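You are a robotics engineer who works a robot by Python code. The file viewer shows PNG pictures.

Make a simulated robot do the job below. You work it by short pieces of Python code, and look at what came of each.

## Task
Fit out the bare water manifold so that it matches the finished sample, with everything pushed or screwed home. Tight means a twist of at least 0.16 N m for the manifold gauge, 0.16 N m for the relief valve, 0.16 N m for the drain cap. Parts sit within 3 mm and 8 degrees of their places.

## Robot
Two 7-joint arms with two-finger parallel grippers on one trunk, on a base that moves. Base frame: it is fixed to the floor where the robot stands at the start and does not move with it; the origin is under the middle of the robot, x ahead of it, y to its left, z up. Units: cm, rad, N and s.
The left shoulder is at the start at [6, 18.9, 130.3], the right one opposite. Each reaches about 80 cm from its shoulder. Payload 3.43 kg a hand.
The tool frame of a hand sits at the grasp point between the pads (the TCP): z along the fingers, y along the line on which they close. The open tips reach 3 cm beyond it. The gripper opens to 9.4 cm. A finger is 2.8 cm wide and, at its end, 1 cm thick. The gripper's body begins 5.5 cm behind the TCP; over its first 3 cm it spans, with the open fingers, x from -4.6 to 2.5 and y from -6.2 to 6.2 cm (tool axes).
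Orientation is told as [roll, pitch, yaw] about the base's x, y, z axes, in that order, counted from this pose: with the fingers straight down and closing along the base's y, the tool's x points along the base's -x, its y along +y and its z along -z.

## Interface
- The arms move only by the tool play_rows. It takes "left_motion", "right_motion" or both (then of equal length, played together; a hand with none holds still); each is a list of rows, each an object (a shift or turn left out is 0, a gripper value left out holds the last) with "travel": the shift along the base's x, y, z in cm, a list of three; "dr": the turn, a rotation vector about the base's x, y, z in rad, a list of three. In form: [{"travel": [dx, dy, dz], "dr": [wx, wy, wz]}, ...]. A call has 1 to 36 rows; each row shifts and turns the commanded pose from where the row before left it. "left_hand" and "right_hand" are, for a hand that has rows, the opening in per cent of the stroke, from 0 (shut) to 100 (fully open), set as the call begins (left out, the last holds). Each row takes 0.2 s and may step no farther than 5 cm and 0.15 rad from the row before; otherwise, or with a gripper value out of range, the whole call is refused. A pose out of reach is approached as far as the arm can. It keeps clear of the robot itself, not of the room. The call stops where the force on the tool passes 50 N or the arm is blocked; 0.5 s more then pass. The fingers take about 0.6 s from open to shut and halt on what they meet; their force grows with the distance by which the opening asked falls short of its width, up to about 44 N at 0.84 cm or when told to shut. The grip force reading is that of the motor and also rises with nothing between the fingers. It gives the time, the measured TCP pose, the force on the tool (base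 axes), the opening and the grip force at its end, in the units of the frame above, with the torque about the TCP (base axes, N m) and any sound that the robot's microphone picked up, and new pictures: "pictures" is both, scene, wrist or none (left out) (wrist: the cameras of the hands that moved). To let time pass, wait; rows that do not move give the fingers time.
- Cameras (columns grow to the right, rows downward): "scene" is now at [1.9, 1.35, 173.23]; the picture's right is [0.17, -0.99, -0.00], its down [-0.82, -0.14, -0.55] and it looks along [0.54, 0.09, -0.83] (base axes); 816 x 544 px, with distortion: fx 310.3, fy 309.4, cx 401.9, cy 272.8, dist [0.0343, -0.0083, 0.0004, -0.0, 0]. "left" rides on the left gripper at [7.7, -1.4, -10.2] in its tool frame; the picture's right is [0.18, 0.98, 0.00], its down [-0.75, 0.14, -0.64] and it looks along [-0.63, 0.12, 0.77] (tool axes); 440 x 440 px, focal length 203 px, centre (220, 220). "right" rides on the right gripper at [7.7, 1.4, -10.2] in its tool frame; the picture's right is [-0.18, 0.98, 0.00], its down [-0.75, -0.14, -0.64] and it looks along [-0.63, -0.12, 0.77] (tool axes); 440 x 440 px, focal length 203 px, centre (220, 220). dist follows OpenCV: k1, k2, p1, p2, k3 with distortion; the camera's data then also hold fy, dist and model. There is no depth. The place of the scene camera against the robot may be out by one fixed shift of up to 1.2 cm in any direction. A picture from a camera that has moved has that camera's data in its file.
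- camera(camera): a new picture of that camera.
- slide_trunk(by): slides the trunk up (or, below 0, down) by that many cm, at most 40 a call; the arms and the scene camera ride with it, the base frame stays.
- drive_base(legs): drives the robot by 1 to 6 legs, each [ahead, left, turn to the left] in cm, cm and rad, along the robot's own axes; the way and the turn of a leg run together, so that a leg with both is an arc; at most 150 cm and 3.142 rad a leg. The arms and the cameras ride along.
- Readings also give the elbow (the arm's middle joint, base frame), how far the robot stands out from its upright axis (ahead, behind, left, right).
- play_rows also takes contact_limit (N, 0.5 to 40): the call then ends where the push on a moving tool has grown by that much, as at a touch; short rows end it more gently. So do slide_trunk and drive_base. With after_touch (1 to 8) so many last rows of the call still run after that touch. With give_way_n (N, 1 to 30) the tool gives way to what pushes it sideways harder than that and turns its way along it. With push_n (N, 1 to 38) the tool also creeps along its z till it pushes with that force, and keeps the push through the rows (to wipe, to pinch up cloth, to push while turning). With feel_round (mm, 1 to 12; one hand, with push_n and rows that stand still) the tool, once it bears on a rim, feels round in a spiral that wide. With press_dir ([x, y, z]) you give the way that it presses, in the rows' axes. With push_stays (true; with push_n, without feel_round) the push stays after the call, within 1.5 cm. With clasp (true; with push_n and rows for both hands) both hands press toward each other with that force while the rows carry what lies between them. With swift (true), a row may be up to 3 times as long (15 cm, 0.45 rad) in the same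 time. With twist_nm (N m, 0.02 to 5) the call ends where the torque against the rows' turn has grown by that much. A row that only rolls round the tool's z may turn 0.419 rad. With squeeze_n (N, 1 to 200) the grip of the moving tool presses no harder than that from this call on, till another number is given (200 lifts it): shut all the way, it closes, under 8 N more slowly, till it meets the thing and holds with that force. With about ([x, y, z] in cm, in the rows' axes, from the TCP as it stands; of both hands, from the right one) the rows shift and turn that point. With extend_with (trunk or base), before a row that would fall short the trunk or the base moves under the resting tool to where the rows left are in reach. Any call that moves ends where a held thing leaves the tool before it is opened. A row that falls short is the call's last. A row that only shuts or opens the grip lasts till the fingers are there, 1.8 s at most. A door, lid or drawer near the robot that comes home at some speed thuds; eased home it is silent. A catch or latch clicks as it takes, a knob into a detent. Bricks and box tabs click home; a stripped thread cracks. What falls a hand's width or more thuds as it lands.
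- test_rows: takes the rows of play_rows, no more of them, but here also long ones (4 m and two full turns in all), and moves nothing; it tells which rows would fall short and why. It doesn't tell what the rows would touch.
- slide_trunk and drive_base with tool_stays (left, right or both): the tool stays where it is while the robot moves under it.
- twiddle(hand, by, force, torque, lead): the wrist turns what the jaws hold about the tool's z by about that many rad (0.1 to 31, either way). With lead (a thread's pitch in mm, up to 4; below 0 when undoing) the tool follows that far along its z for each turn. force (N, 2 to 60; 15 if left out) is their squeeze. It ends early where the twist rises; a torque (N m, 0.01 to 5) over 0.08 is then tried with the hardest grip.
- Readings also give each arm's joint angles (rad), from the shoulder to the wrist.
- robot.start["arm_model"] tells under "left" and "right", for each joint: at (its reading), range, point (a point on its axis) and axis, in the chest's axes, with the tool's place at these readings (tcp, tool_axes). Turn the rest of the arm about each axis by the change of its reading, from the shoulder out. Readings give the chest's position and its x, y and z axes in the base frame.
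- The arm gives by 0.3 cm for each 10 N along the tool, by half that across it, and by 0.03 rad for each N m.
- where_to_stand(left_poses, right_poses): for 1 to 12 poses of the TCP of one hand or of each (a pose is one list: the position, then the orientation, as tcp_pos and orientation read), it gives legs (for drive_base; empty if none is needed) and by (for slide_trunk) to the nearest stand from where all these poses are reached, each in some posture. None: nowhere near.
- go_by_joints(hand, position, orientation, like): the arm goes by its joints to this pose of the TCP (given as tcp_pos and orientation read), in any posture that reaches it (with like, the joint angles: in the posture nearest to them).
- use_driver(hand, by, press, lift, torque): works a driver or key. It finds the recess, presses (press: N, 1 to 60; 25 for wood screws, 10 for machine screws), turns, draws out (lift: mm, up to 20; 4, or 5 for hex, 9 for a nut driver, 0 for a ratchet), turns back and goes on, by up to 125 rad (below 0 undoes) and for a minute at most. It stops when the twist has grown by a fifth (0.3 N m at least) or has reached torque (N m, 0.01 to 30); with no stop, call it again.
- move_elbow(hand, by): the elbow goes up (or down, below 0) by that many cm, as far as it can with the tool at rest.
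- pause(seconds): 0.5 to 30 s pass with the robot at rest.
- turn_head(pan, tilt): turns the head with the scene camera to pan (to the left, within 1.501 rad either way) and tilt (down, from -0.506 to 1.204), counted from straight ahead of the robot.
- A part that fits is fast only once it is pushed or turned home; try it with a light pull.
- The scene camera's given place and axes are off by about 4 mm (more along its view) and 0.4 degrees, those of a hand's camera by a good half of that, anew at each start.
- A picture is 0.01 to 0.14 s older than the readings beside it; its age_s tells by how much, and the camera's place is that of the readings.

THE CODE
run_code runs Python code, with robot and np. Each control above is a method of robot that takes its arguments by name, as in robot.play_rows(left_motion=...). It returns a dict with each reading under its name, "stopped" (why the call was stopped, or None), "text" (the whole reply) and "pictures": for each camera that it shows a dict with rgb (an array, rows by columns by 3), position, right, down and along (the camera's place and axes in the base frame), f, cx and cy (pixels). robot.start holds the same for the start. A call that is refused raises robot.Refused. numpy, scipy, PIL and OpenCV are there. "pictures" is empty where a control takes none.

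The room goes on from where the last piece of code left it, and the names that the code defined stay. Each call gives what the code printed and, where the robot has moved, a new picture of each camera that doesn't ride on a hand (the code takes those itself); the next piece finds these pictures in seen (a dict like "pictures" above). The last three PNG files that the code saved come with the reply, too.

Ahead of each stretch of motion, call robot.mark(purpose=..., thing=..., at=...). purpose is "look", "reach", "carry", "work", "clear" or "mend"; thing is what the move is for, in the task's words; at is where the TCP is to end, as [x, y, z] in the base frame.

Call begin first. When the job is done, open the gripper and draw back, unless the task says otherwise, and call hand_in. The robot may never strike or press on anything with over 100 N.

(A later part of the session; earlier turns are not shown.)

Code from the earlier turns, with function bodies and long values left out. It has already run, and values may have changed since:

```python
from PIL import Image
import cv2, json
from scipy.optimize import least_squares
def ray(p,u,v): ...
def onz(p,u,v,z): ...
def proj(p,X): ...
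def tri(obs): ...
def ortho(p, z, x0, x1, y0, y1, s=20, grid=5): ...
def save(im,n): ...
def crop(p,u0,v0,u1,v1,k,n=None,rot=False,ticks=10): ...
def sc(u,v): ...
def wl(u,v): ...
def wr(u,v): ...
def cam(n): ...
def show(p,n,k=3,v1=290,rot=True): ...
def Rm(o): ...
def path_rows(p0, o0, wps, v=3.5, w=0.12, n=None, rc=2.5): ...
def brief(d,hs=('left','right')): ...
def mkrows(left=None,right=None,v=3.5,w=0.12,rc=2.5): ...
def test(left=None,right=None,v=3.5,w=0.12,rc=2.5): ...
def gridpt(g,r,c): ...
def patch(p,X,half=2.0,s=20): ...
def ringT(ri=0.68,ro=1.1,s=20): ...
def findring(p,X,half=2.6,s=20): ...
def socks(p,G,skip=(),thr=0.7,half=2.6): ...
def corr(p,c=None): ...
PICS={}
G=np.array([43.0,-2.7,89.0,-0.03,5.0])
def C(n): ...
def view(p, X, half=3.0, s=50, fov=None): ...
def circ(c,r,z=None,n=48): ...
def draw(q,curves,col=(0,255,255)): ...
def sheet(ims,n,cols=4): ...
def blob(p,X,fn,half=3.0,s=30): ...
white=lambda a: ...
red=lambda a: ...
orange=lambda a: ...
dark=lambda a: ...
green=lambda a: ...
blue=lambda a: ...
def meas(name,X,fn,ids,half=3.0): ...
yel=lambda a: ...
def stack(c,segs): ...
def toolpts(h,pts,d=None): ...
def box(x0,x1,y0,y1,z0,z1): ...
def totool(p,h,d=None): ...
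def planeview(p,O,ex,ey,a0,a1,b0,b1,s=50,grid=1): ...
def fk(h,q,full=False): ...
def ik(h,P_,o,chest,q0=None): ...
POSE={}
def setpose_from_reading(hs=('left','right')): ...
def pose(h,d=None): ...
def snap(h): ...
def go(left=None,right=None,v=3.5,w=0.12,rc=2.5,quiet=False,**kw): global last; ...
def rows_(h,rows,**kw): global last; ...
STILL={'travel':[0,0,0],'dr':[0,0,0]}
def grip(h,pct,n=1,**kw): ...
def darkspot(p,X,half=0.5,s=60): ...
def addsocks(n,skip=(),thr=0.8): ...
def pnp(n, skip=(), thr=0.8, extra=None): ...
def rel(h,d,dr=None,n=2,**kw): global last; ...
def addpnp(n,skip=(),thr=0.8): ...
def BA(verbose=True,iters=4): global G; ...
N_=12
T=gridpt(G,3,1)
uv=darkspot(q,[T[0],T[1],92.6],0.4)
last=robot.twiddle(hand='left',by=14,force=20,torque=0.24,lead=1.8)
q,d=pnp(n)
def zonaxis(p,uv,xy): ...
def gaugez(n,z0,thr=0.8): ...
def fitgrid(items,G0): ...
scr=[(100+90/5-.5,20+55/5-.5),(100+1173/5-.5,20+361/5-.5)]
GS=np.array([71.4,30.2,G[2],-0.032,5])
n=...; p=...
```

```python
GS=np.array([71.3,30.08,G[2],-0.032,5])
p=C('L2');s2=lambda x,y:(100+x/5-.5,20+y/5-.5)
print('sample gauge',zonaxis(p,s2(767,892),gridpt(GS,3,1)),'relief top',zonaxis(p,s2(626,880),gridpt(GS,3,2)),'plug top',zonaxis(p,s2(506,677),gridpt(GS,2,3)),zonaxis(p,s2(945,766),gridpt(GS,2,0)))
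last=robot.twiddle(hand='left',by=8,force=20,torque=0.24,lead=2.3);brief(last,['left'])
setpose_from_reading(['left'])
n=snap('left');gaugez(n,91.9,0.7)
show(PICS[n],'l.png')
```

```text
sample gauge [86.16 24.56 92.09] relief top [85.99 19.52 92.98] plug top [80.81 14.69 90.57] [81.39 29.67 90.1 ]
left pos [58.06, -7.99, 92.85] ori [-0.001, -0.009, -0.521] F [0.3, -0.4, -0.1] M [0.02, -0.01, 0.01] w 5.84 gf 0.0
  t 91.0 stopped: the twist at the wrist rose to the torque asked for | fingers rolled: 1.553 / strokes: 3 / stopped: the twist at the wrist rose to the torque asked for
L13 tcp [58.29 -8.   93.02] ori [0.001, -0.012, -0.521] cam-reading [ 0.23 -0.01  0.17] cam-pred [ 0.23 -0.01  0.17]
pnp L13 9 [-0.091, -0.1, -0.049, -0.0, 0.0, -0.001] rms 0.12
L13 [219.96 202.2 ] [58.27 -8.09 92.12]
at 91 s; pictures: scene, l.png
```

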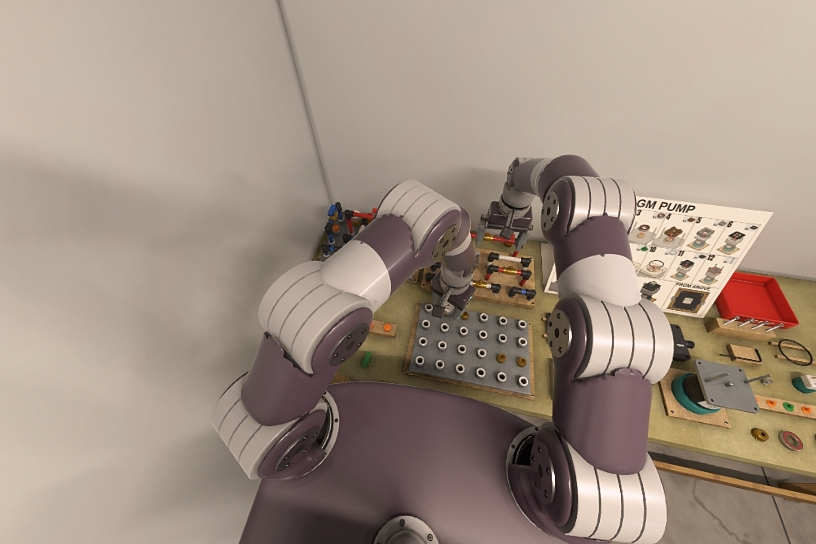

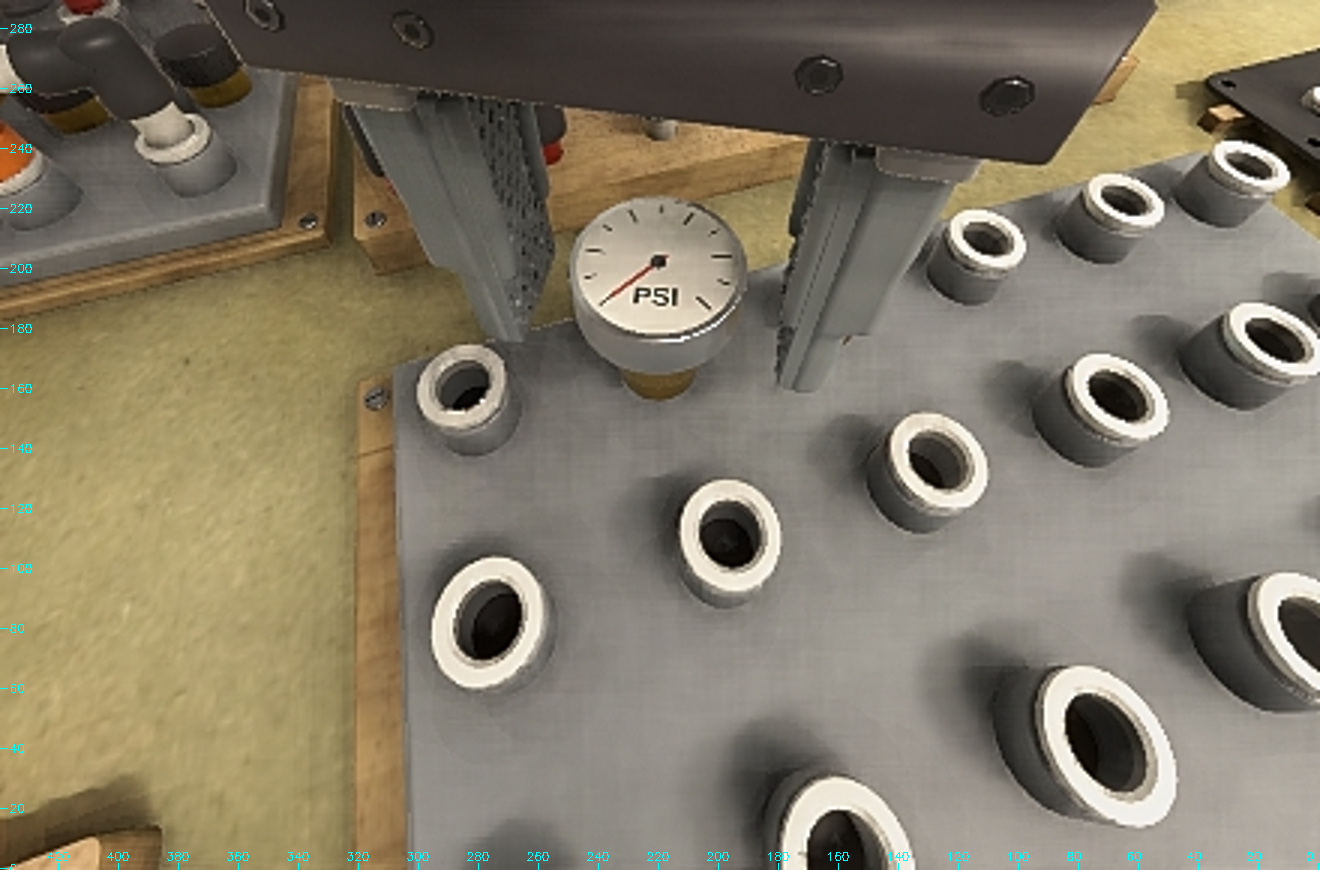

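```python
for n in('L11','L12','L13'): addpnp(n,thr=0.75)
BA(False)
for n,c in(('L13',np.r_[T[:2],92.1]),('L2',np.r_[gridpt(GS,3,1)[:2],92.1])):
    im=patch(C(n),c,1.8,40).astype(float);m=(im[...,0]>1.25*im[...,1])&(im[...,0]>120);i,j=np.nonzero(m);rr=np.hypot(i-72,j-72);k=(rr>12)&(rr<36)
    print(n,'needle angle',np.degrees(np.arctan2(-(j[k]-72).mean(),-(i[k]-72).mean())))
dk=lambda a:(a.max(2)<100)&(a[...,2]>0.7*a[...,0])
meas('cap1',[44.7,31.2,86],dk,['L0','S0','L1'],2.2)
meas('cap2',[48.5,-50,86],dk,['R0','R1','S0','S1'],3)
meas('relief',[87.5,-26,89.6],red,['R2','R3','S2','L1'],1.2)
ims=[]
rv=np.array([87.55,-25.95,89.8])
for n in('R2','R3','S3','L1'):
    q=view(C(n),rv-[0,0,2],3.5,50);ims.append(draw(q,stack(rv,[(0.85,89.1,89.8),(1.15,85.1,86.5)])))
for n in('L0','L1','S0'):
    X=np.array([44.75,31.2,86]);q=view(C(n),X,2.5,70);ims.append(draw(q,stack(X,[(1.25,85.1,86.4)])))
sheet(ims,'a.png')
save(np.vstack([ortho(C(n),95.8,76,84,-31,-2,s=45,grid=1) for n in('R2','R3','S3')]),'b.png')
```

```text
pnp L11 4 [0.071, -0.04, -0.011, 0.0, 0.0, 0.001] rms 0.07
pnp L12 4 [0.095, 0.087, 0.021, -0.0, 0.0, 0.0] rms 0.07
pnp L13 9 [-0.091, -0.1, -0.049, -0.0, 0.0, -0.001] rms 0.12
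G [43.4134, -2.6535, 89.1133, -0.0312, 5.0001] sd [0.029, 0.038, 0.15, 0.002, 0.003]
left [-0.0557, 0.1322, 0.0424, 0.0005, 0.0029, 0.0003] sd [0.03, 0.1, 0.12] mount [  7.56  -1.43 -10.25]
right [0.0908, 0.1427, 0.3341, -0.0036, 0.0055, -0.0008] sd [0.09, 0.12, 0.13] mount [  7.36   1.43 -10.04]
scene [-0.3506, 0.1816, 0.87, -0.0009, 0.0037, 0.0024] sd [0.23, 0.26, 0.17] mount 
L13 needle angle 97.3289957148227
L2 needle angle 166.51532341136974
cap1 [44.68 31.24 86.13] [0.15, 0.06, 0.11] [3.7, 2.2, 4.4]
cap2 [ 71.34 -90.91  53.41] [0.0] [0.3]
relief [ 87.38 -25.87  89.83] [0.2, 0.06, 0.08, 0.16] [2.1, 1.9, 2.3, 1.4]
at 91 s; pictures: a.png, b.png
```

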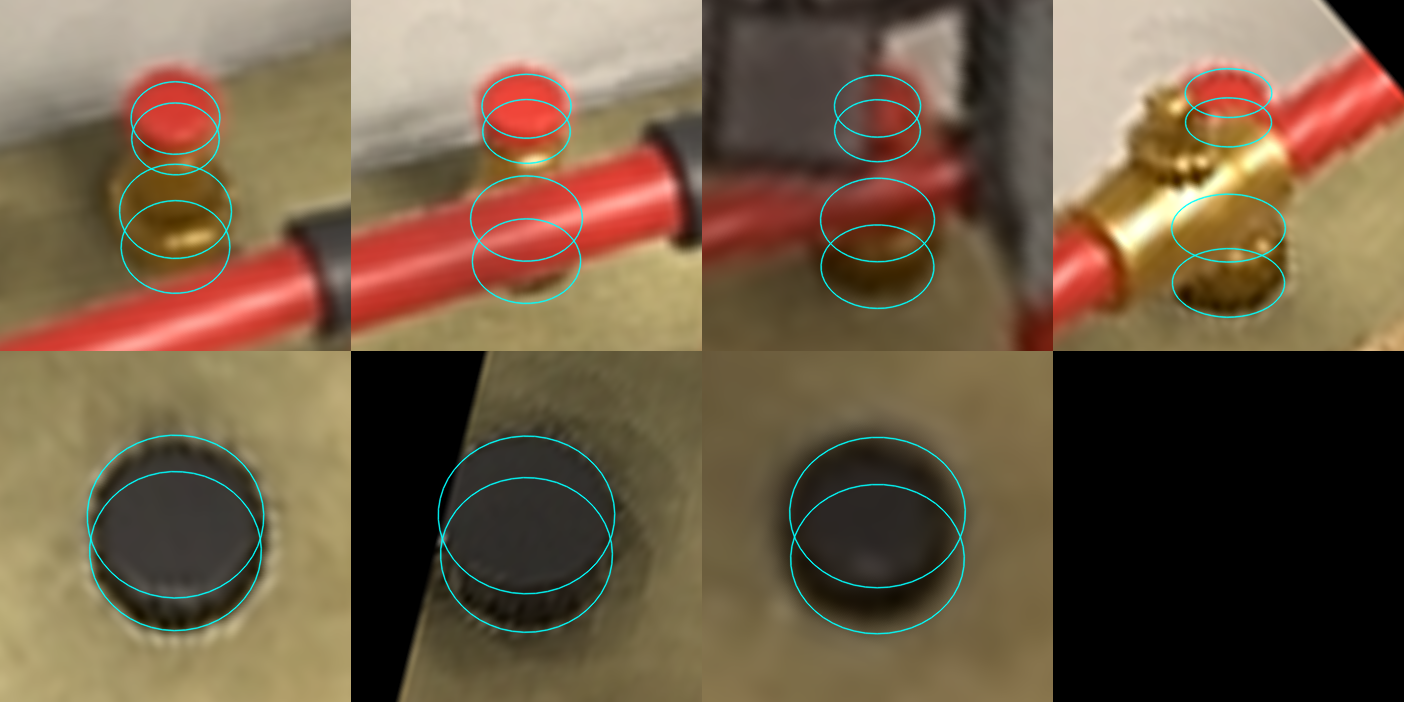

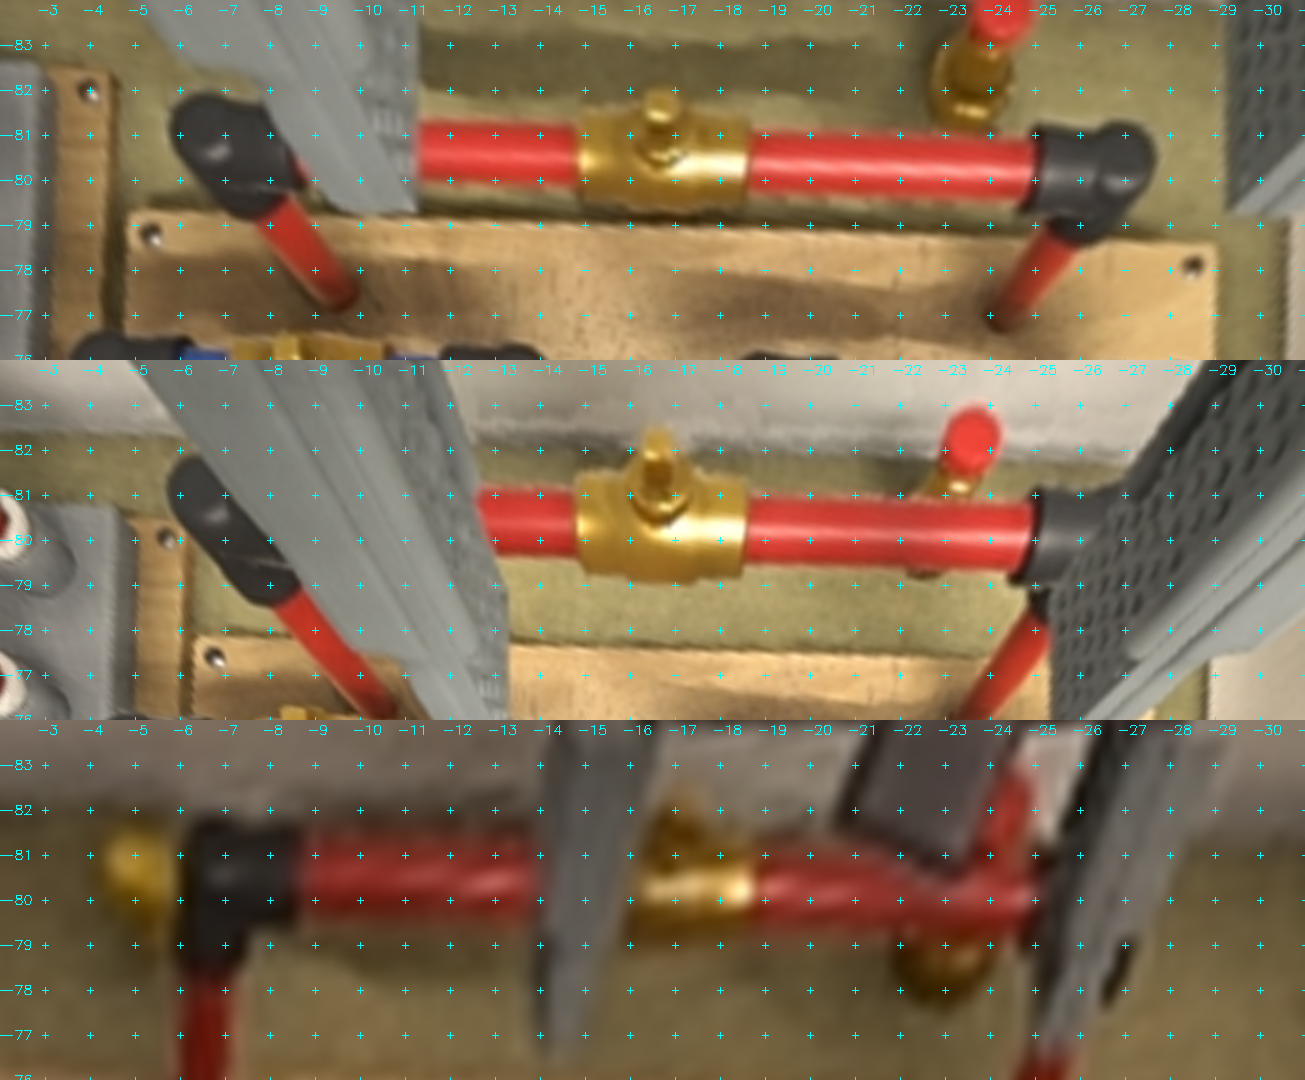

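```python
PH=0.35;ZT=np.array([np.sin(PH),0,-np.cos(PH)])
tipR=np.array([87.42,-25.9,88.9]);tcpR=tipR-3*ZT
Lp=POSE['left'][0]
Lw=[(Lp+[0,0,5.5],None),([46,24,98],[0,0,1.45]),([44.7,28.3,94],[0,0,1.57])]
Rw=[([78.5,-25.5,103.6],[0,-0.22,0]),(tcpR-10.5*ZT,[0,-PH,0]),(tcpR-6*ZT,None)]
test(left=Lw,right=Rw+[(tcpR,None)])
```

```text
22 every row is in reach
at 91 s; pictures: scene
```

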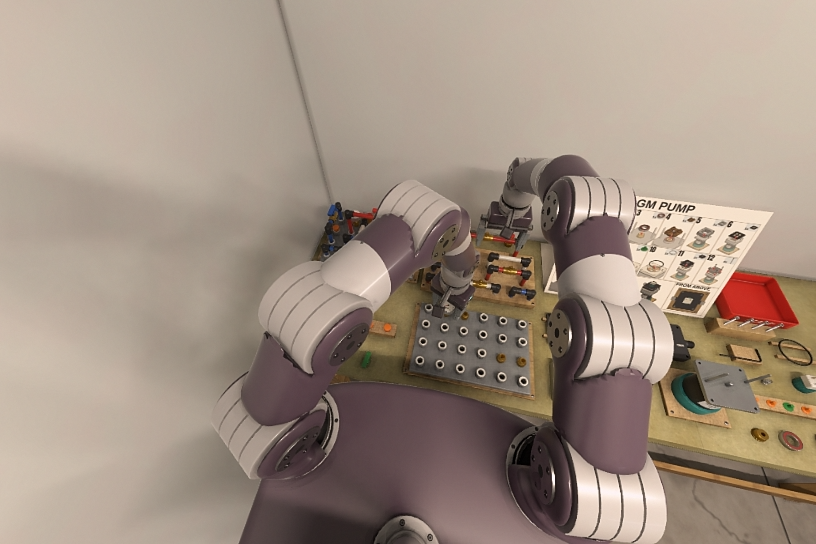

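```python
robot.mark(purpose='reach',thing='relief valve',at=tcpR.tolist())
go(left=Lw,right=Rw,left_hand=52,right_hand=38)
print(last['stands out'],last['robot x, y, heading'],last['chest position'])
nL=snap('left');nR=snap('right');show(PICS[nL],'l.png');show(PICS[nR],'r.png')
meas('relief',[87.5,-26,89.6],red,['R2','R3',nR],1.2)
meas('cap1',[44.7,31.2,86],dk,['L0','L1',nL],2.2)
```

```text
left pos [44.35, 28.33, 94.03] ori [0.002, 0.001, 1.573] F [0.5, 0.2, 0.4] M [-0.05, 0.01, 0.0] w 4.87 gf 0.0
right pos [84.27, -25.96, 97.53] ori [0.004, -0.348, 0.0] F [-0.4, -0.5, -0.1] M [-0.02, 0.03, -0.02] w 3.58 gf 0.1
  t 96.8 stopped: None | left joints allow a turn about the tool's z of: [6.283, -4.712] / right joints allow a turn about the tool's z of: [2.967, -2.793]
[70.5, 26.0, 37.8, 26.7] [16.15, -4.04, -0.001] [16.41, -4.09, 123.23]
L14 tcp [44.67 28.32 94.08] ori [0.001, -0.001, 1.572] cam-reading [ 0.32 -0.01  0.05] cam-pred [-0.03  0.02  0.08]
R4 tcp [ 84.25 -25.92  97.62] ori [0.002, -0.346, 0.002] cam-reading [-0.02  0.04  0.09] cam-pred [-0.09 -0.02  0.27]
relief [ 88.03 -26.06  89.17] [0.03, 0.03, 0.02] [2.1, 1.9, 2.1]
cap1 [44.75 31.13 86.44] [0.18, 0.07, 0.13] [3.7, 4.4, 4.2]
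at 97 s; pictures: scene, l.png, r.png
```

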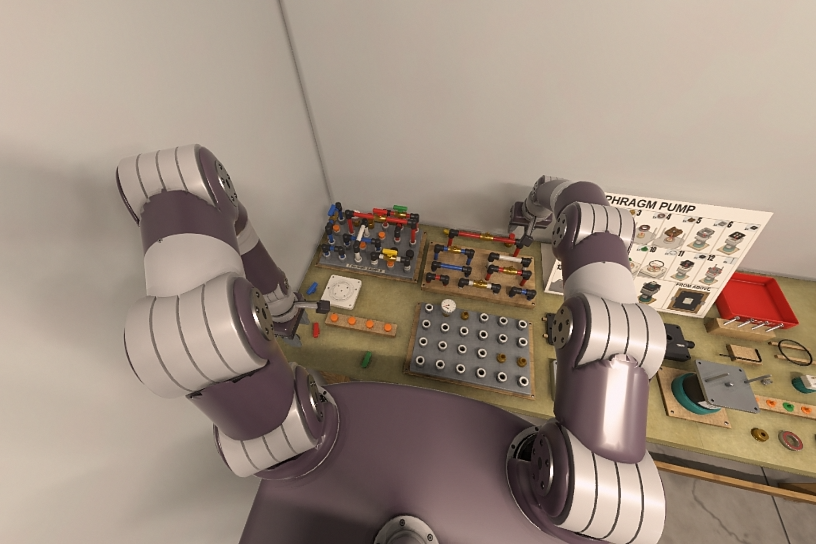

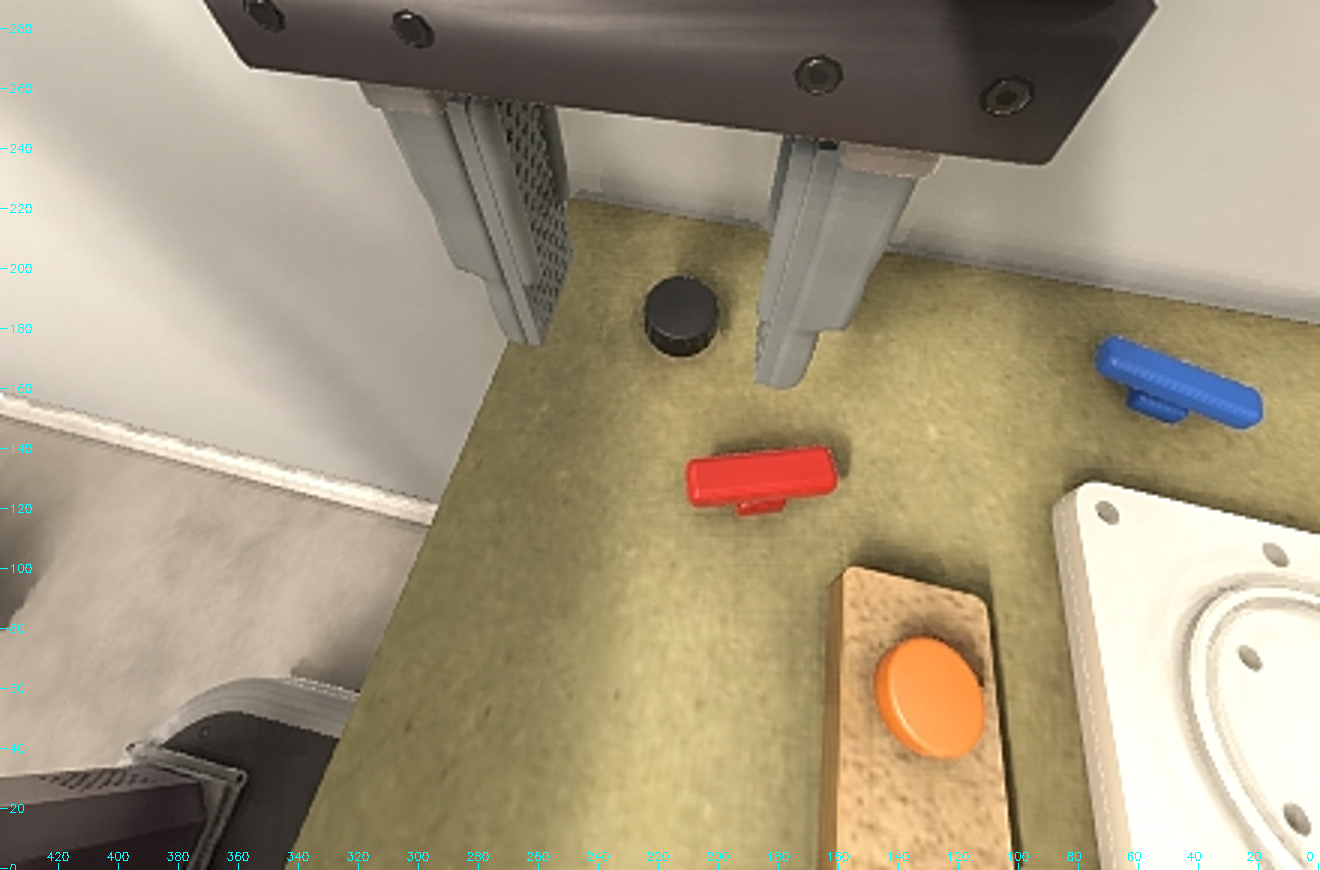

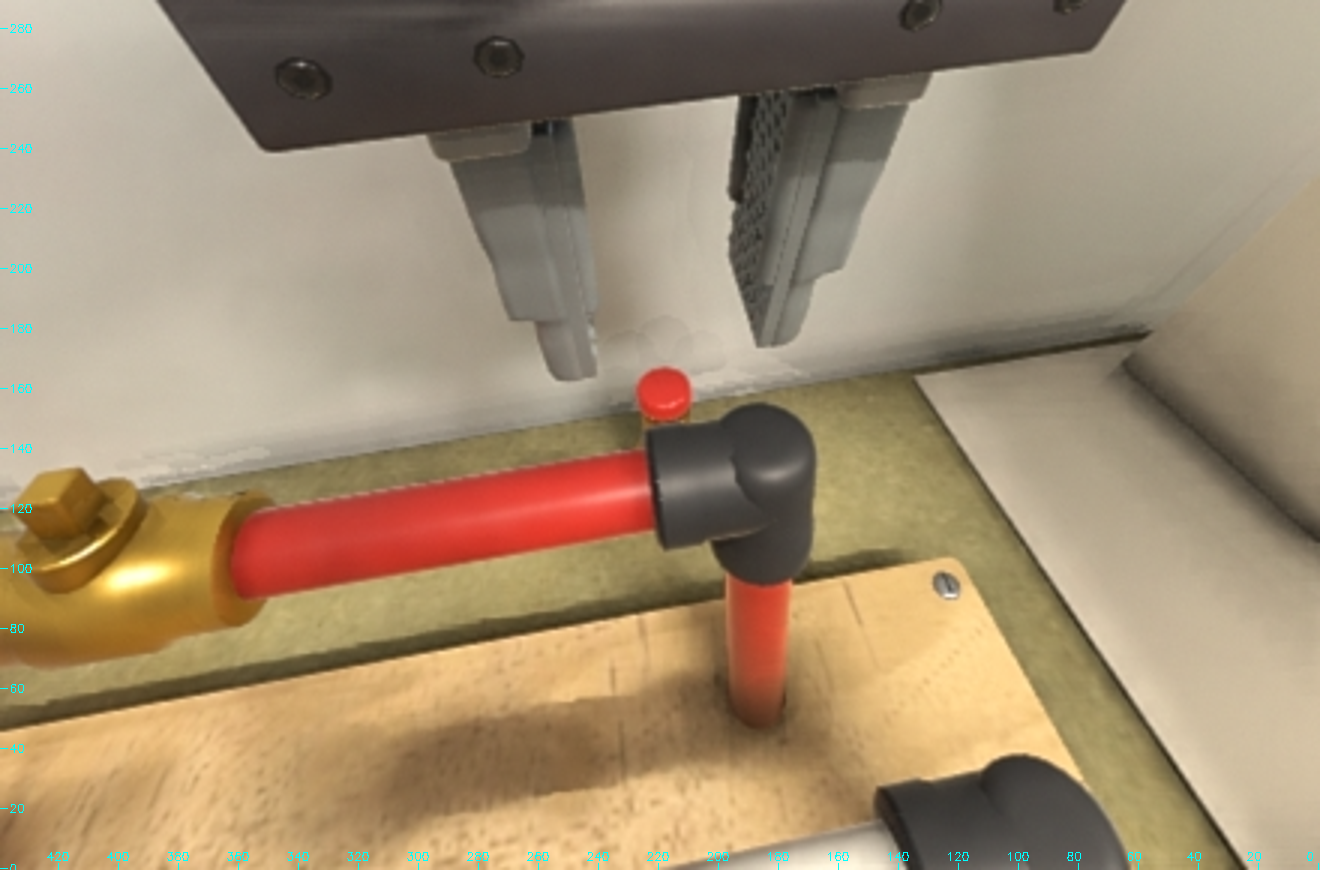

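```python
b,ar=blob(C('R4'),[87.7,-26,89.5],red,1.2);kn=onz(*b,89.45);print('knob',kn)
ims=[]
for n in('R4','R2','R3'):
    q=view(C(n),kn-[0,0,1.5],3.5,50);ims.append(draw(q,stack(kn,[(0.85,89.15,89.75),(1.15,85.1,86.5)])))
q=view(C('L1'),kn-[0,0,1.5],3.5,50);ims.append(draw(q,stack(kn,[(0.85,89.15,89.75),(1.15,85.1,86.5)])))
b,ar=blob(C('L14'),[44.7,31.2,85.8],dk,2.2);cp=onz(*b,85.8);print('cap',cp)
for n in('L14','L0','L1'):
    q=view(C(n),cp,2.0,87);ims.append(draw(q,stack(cp,[(1.22,85.1,86.5)])))
sheet(ims,'a.png')
tipR=np.array([kn[0],kn[1],88.7]);tcpR=tipR-3*ZT;print(tcpR)
test(right=[(tcpR,None)],v=1.5)
print('table edge',onz(C('L14'),440-660/3-.5,290-208/3-.5,85.1),onz(C('L14'),440-1200/3-.5,290-305/3-.5,85.1))
```

```text
knob [ 87.78 -26.02  89.45]
cap [44.81 31.6  85.8 ]
[ 86.75 -26.02  91.52]
7 every row is in reach
table edge [43.09 36.6  85.1 ] [63.18 35.68 85.1 ]
at 97 s; pictures: scene, a.png
```

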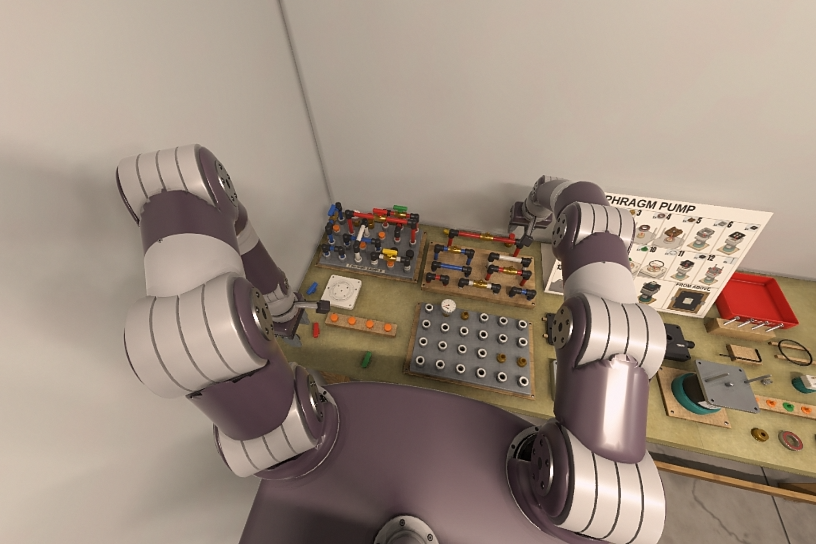

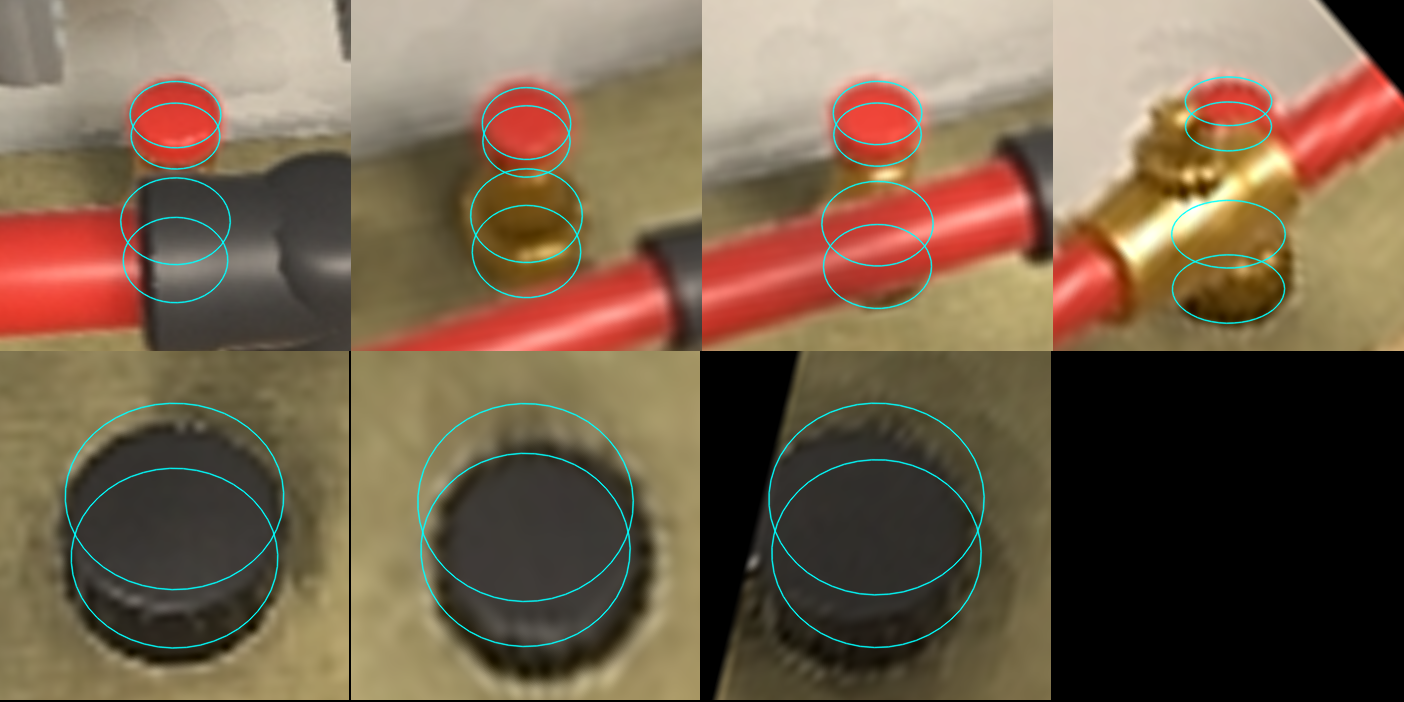

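```python
tipR=np.array([87.7,-26.02,88.7]);tcpR=tipR-3*ZT
go(right=[(tcpR,[0,-PH,0])],v=1.6,contact_limit=5)
nR=snap('right');show(PICS[nR],'r.png')
b,ar=blob(C(nR),[87.7,-26,89.5],red,1.4);print('knob',onz(*b,89.5),'tip',toolpts('right',[0,0,3]))
```

```text
right pos [86.77, -26.13, 91.42] ori [0.004, -0.352, -0.008] F [0.0, -0.8, 0.6] M [0.0, -0.01, 0.01] w 3.58 gf 0.0
  t 99.8 stopped: None | right joints allow a turn about the tool's z of: [2.967, -2.793]
R5 tcp [ 86.71 -25.87  91.35] ori [0.003, -0.351, -0.009] cam-reading [-0.06  0.26 -0.07] cam-pred [ 0.04  0.15 -0.17]
knob [ 87.5  -24.99  89.5 ] tip [ 87.74 -25.87  88.53]
at 100 s; pictures: scene, r.png
```

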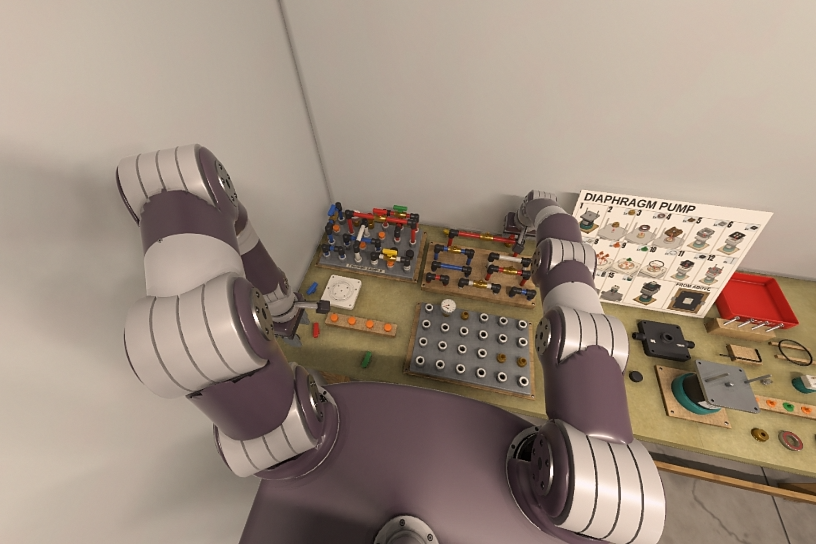

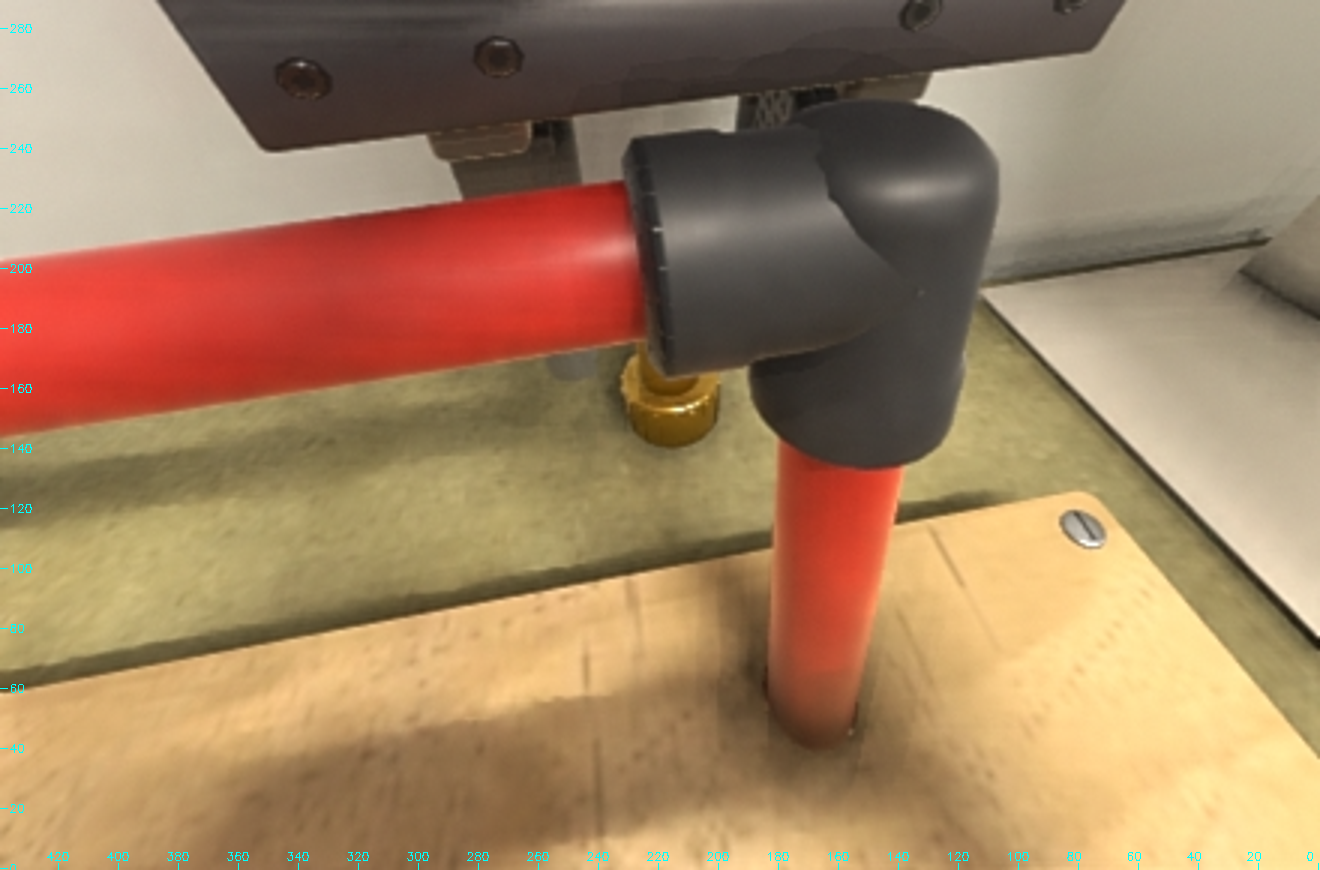

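```python
X=np.array([87.7,-25.95,85.8]);q=view(C('R5'),X,2.5,100);save(draw(q,stack(X,[(1.15,85.1,86.5)])),'a.png')
grip('right',13)
nR=snap('right');q=view(C(nR),X,2.5,100);save(draw(q,stack(X,[(1.15,85.1,86.5)])),'b.png')
```

```text
right pos [86.74, -26.12, 91.26] ori [0.004, -0.352, -0.008] F [0.0, 0.2, 0.6] M [-0.03, -0.02, 0.03] w 1.59 gf 18.2
  t 100.4 stopped: None | right joints allow a turn about the tool's z of: [2.967, -2.793]
R6 tcp [ 86.81 -26.07  91.21] ori [0.001, -0.348, -0.007] cam-reading [ 0.07  0.05 -0.05] cam-pred [ 0.1  -0.21 -0.14]
at 100 s; pictures: scene, a.png, b.png
```

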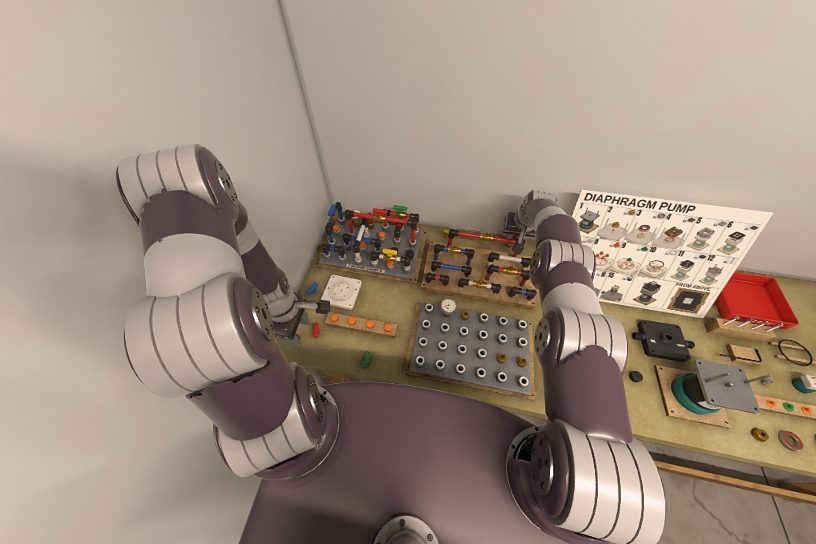

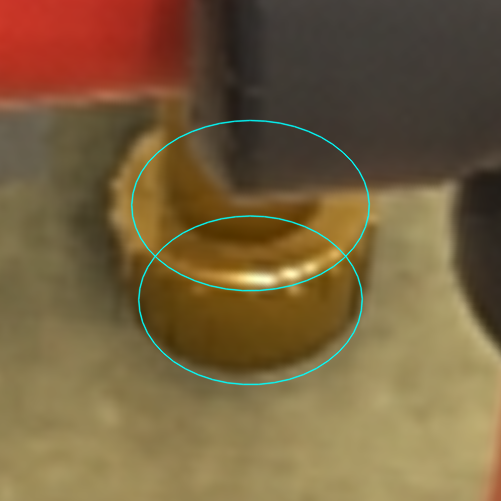

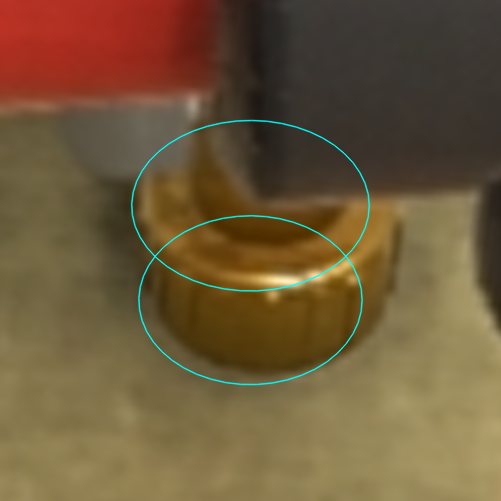

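```python
T=gridpt(G,3,2);offV=np.array([1.13,-0.03,-6.18])
P0=POSE['right'][0];hov=np.array([T[0],T[1],90.3])-offV
robot.mark(purpose='carry',thing='relief valve',at=(hov-[0,0,1.3]).tolist())
go(right=[(P0-7*ZT,[0,-PH,0]),([84.0,-26,105.2],None),([74,-25,105.2],None),(hov+[0.5,-0.7,4],None),(hov,None)],v=3,rc=2)
n=snap('right');show(PICS[n],'r.png');q,d=pnp(n)
ft=q['tcp']+offV
v_=view(q,ft+[0,0,2],3.5,120);save(draw(v_,stack(ft,[(1.28,ft[2],ft[2]+1.4),(0.82,ft[2]+4.05,ft[2]+4.65)])),'a.png');print(ft,T)
```

```text
right pos [56.75, -13.32, 96.53] ori [0.001, -0.355, 0.001] F [0.6, 0.2, 0.4] M [0.03, 0.03, -0.01] w 1.59 gf 18.1
  t 105.1 stopped: None | right joints allow a turn about the tool's z of: [2.094, -6.109]
R7 tcp [ 56.73 -13.3   96.51] ori [-0.0, -0.356, -0.0] cam-reading [-0.02  0.02 -0.02] cam-pred [-0.24 -0.22  0.03]
pnp R7 9 [0.057, 0.001, -0.027, 0.0, 0.0, 0.0] rms 0.1
[ 57.92 -13.33  90.3 ] [ 58.09 -13.12  89.11]
at 105 s; pictures: scene, r.png, a.png
```

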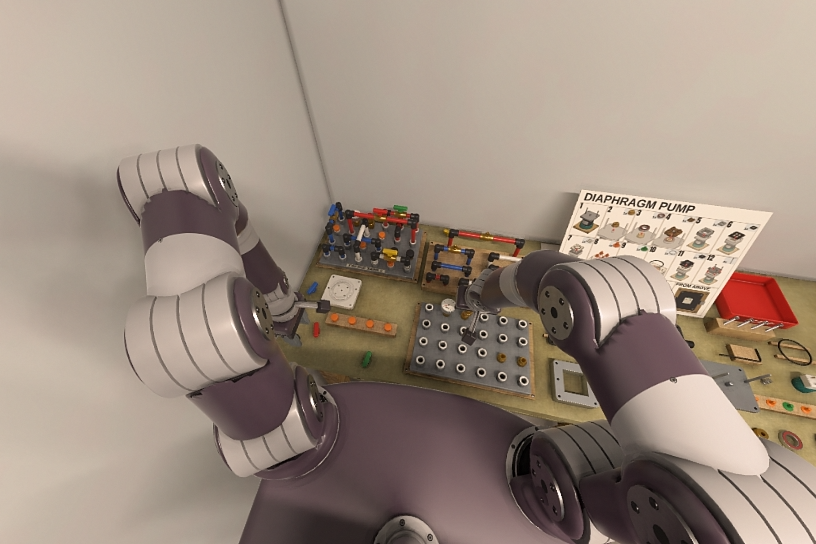

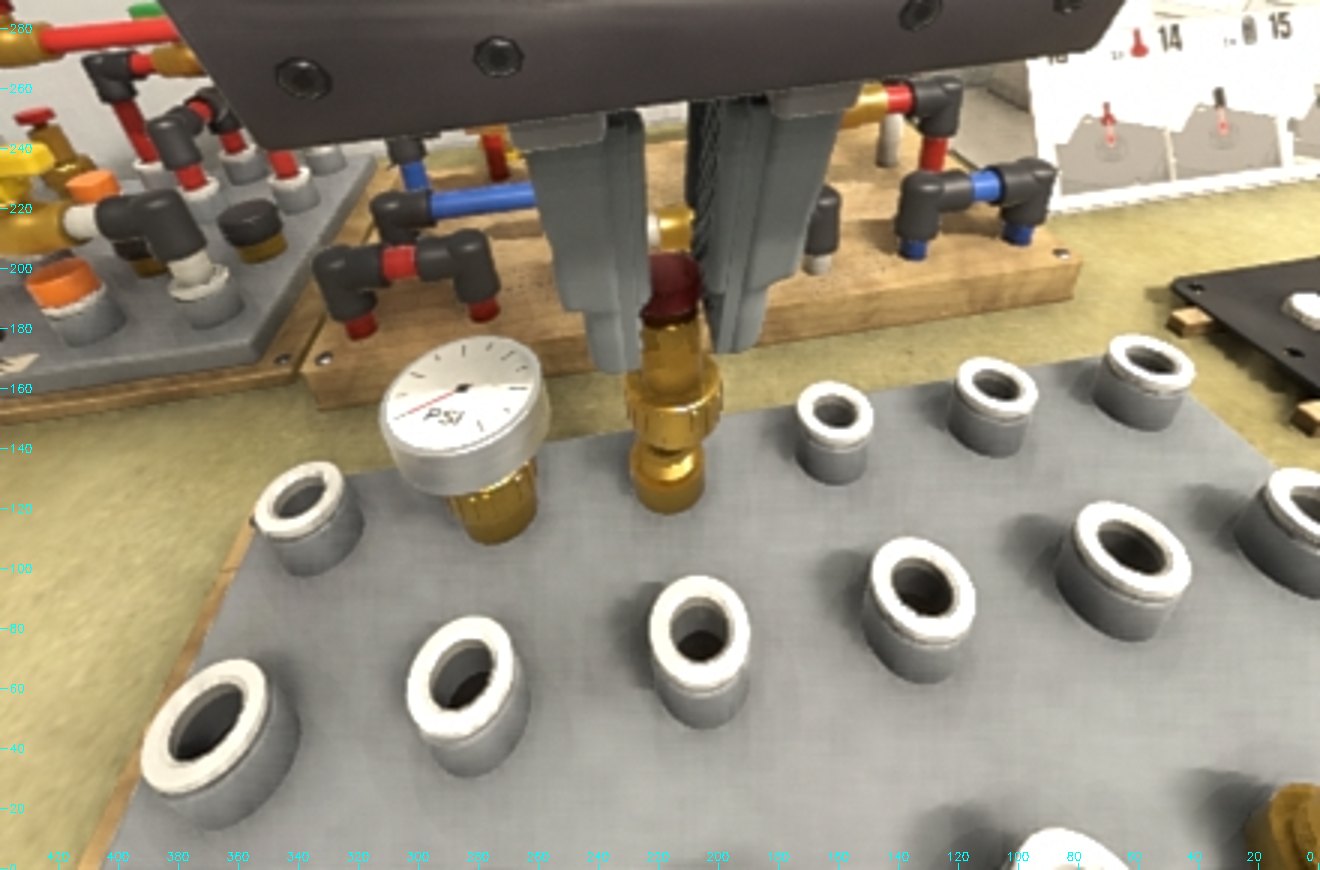

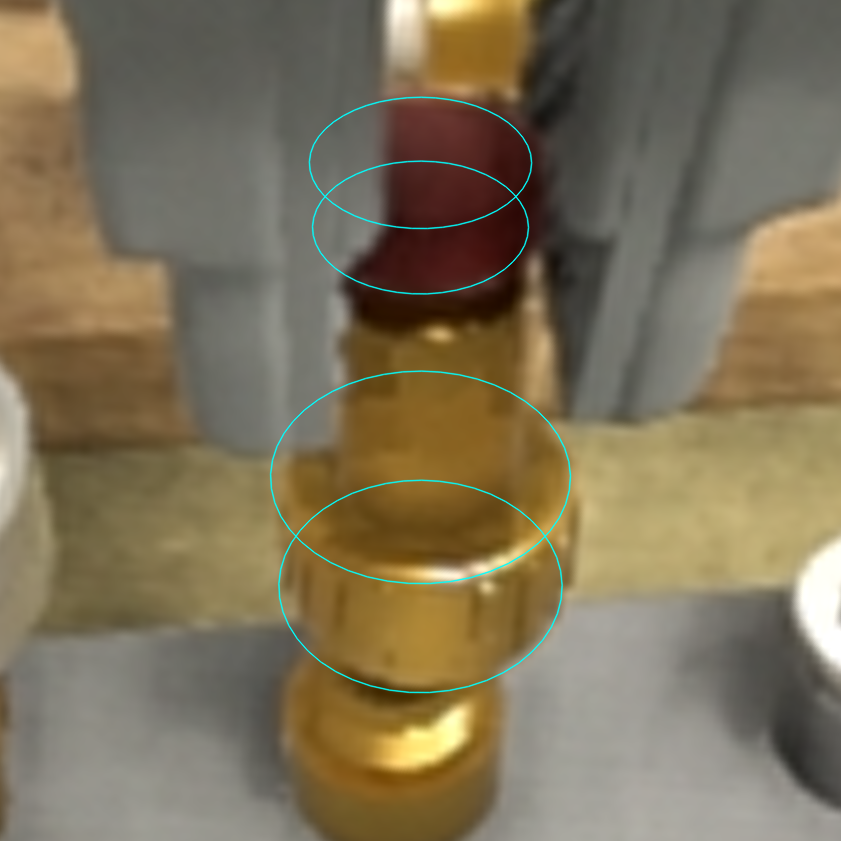

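```python
offV=np.array([1.13,-0.10,-6.18])
rel('right',[0.17,0.28,-0.75])
n=snap('right');q,d=pnp(n);ft=q['tcp']+offV
v_=view(q,ft+[0,0,0],2.5,160);save(draw(v_,stack(ft,[(1.28,ft[2],ft[2]+1.4)])+stack(T,[(1.1,87.1,88.3)])),'a.png');print(ft,T)
```

```text
right pos [57.01, -12.91, 95.85] ori [0.001, -0.357, 0.001] F [-0.7, -0.6, -0.9] M [0.01, 0.03, 0.01] w 1.59 gf 18.5
  t 105.9 stopped: None | right joints allow a turn about the tool's z of: [2.094, -6.109]
R8 tcp [ 56.94 -12.82  95.91] ori [-0.001, -0.354, 0.003] cam-reading [-0.07  0.09  0.06] cam-pred [0.05 0.2  0.15]
pnp R8 9 [0.108, -0.032, -0.145, 0.0, 0.0, -0.002] rms 0.1
[ 58.18 -12.97  89.58] [ 58.09 -13.12  89.11]
at 106 s; pictures: scene, a.png
```

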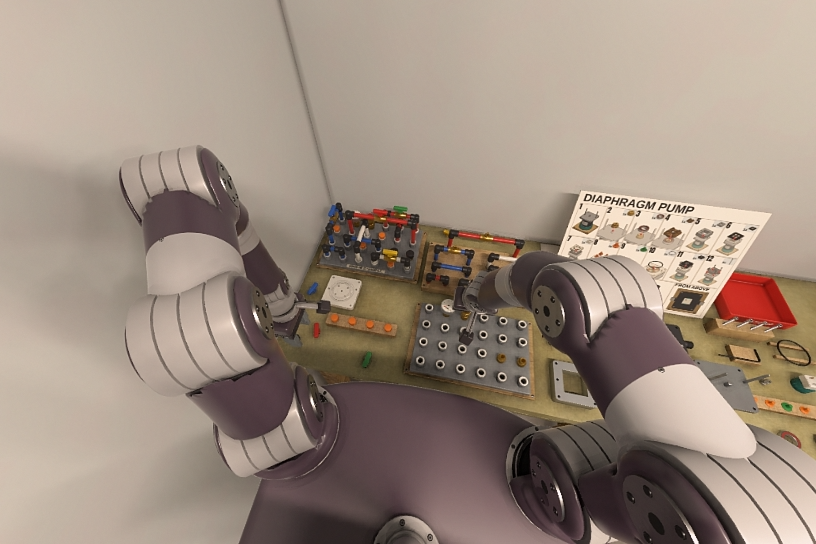

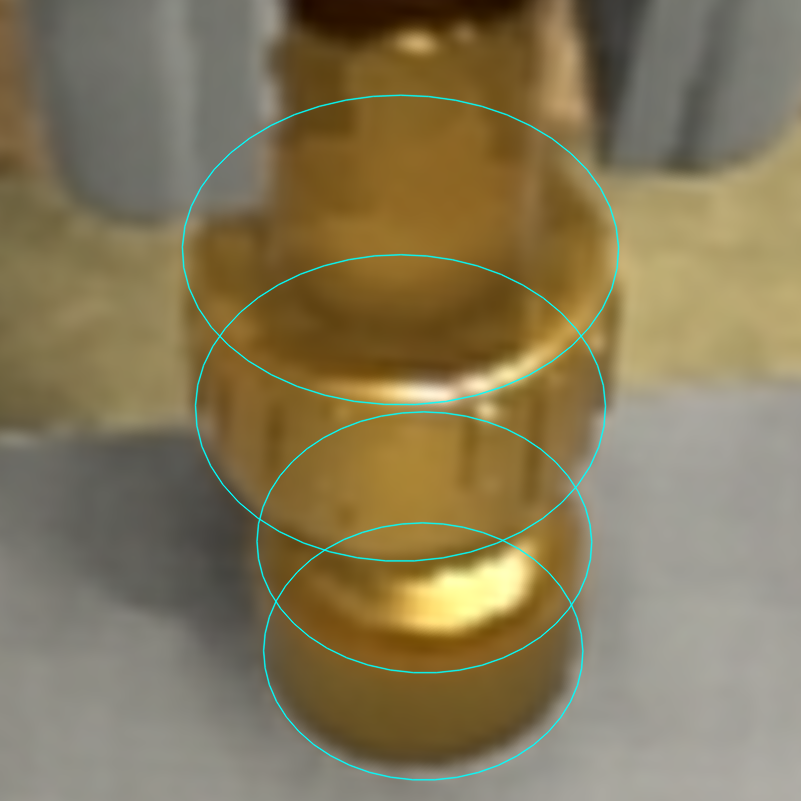

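```python
rows_('right',[{'travel':[-0.08,-0.13,-0.15]}]+[{'travel':[0,0,-0.18]}]*6,contact_limit=4)
setpose_from_reading(['right'])
n=snap('right');q,d=pnp(n);ft=q['tcp']+offV
v_=view(q,ft+[0,0,1.5],3.5,115);save(draw(v_,stack(ft,[(1.28,ft[2],ft[2]+1.4),(0.82,ft[2]+4.05,ft[2]+4.65)])+stack(T,[(1.1,87.1,88.3)])),'a.png');print(ft,T)
```

```text
right pos [56.95, -13.09, 95.04] ori [0.0, -0.357, 0.001] F [0.2, -2.1, -0.5] M [-0.02, -0.02, -0.05] w 1.59 gf 17.8
  t 107.5 stopped: stopped in row 6 (right hand): the force on the tool changed by as much as was asked; the commanded pose now lies on the row's line, as far along as the tool got | right joints allow a turn about the tool's z of: [2.094, -6.109] / stopped in row 6 (right hand): the force on the tool changed by as much as was asked; the commanded pose now lies on the row's line, as far along as the tool got
R9 tcp [ 56.87 -12.98  95.07] ori [-0.001, -0.354, 0.002] cam-reading [-0.08  0.11  0.03] cam-pred [-0.08  0.11  0.03]
pnp R9 9 [0.135, 0.007, -0.073, -0.0, 0.0, -0.001] rms 0.11
[ 58.14 -13.09  88.81] [ 58.09 -13.12  89.11]
at 108 s; pictures: scene, a.png
```

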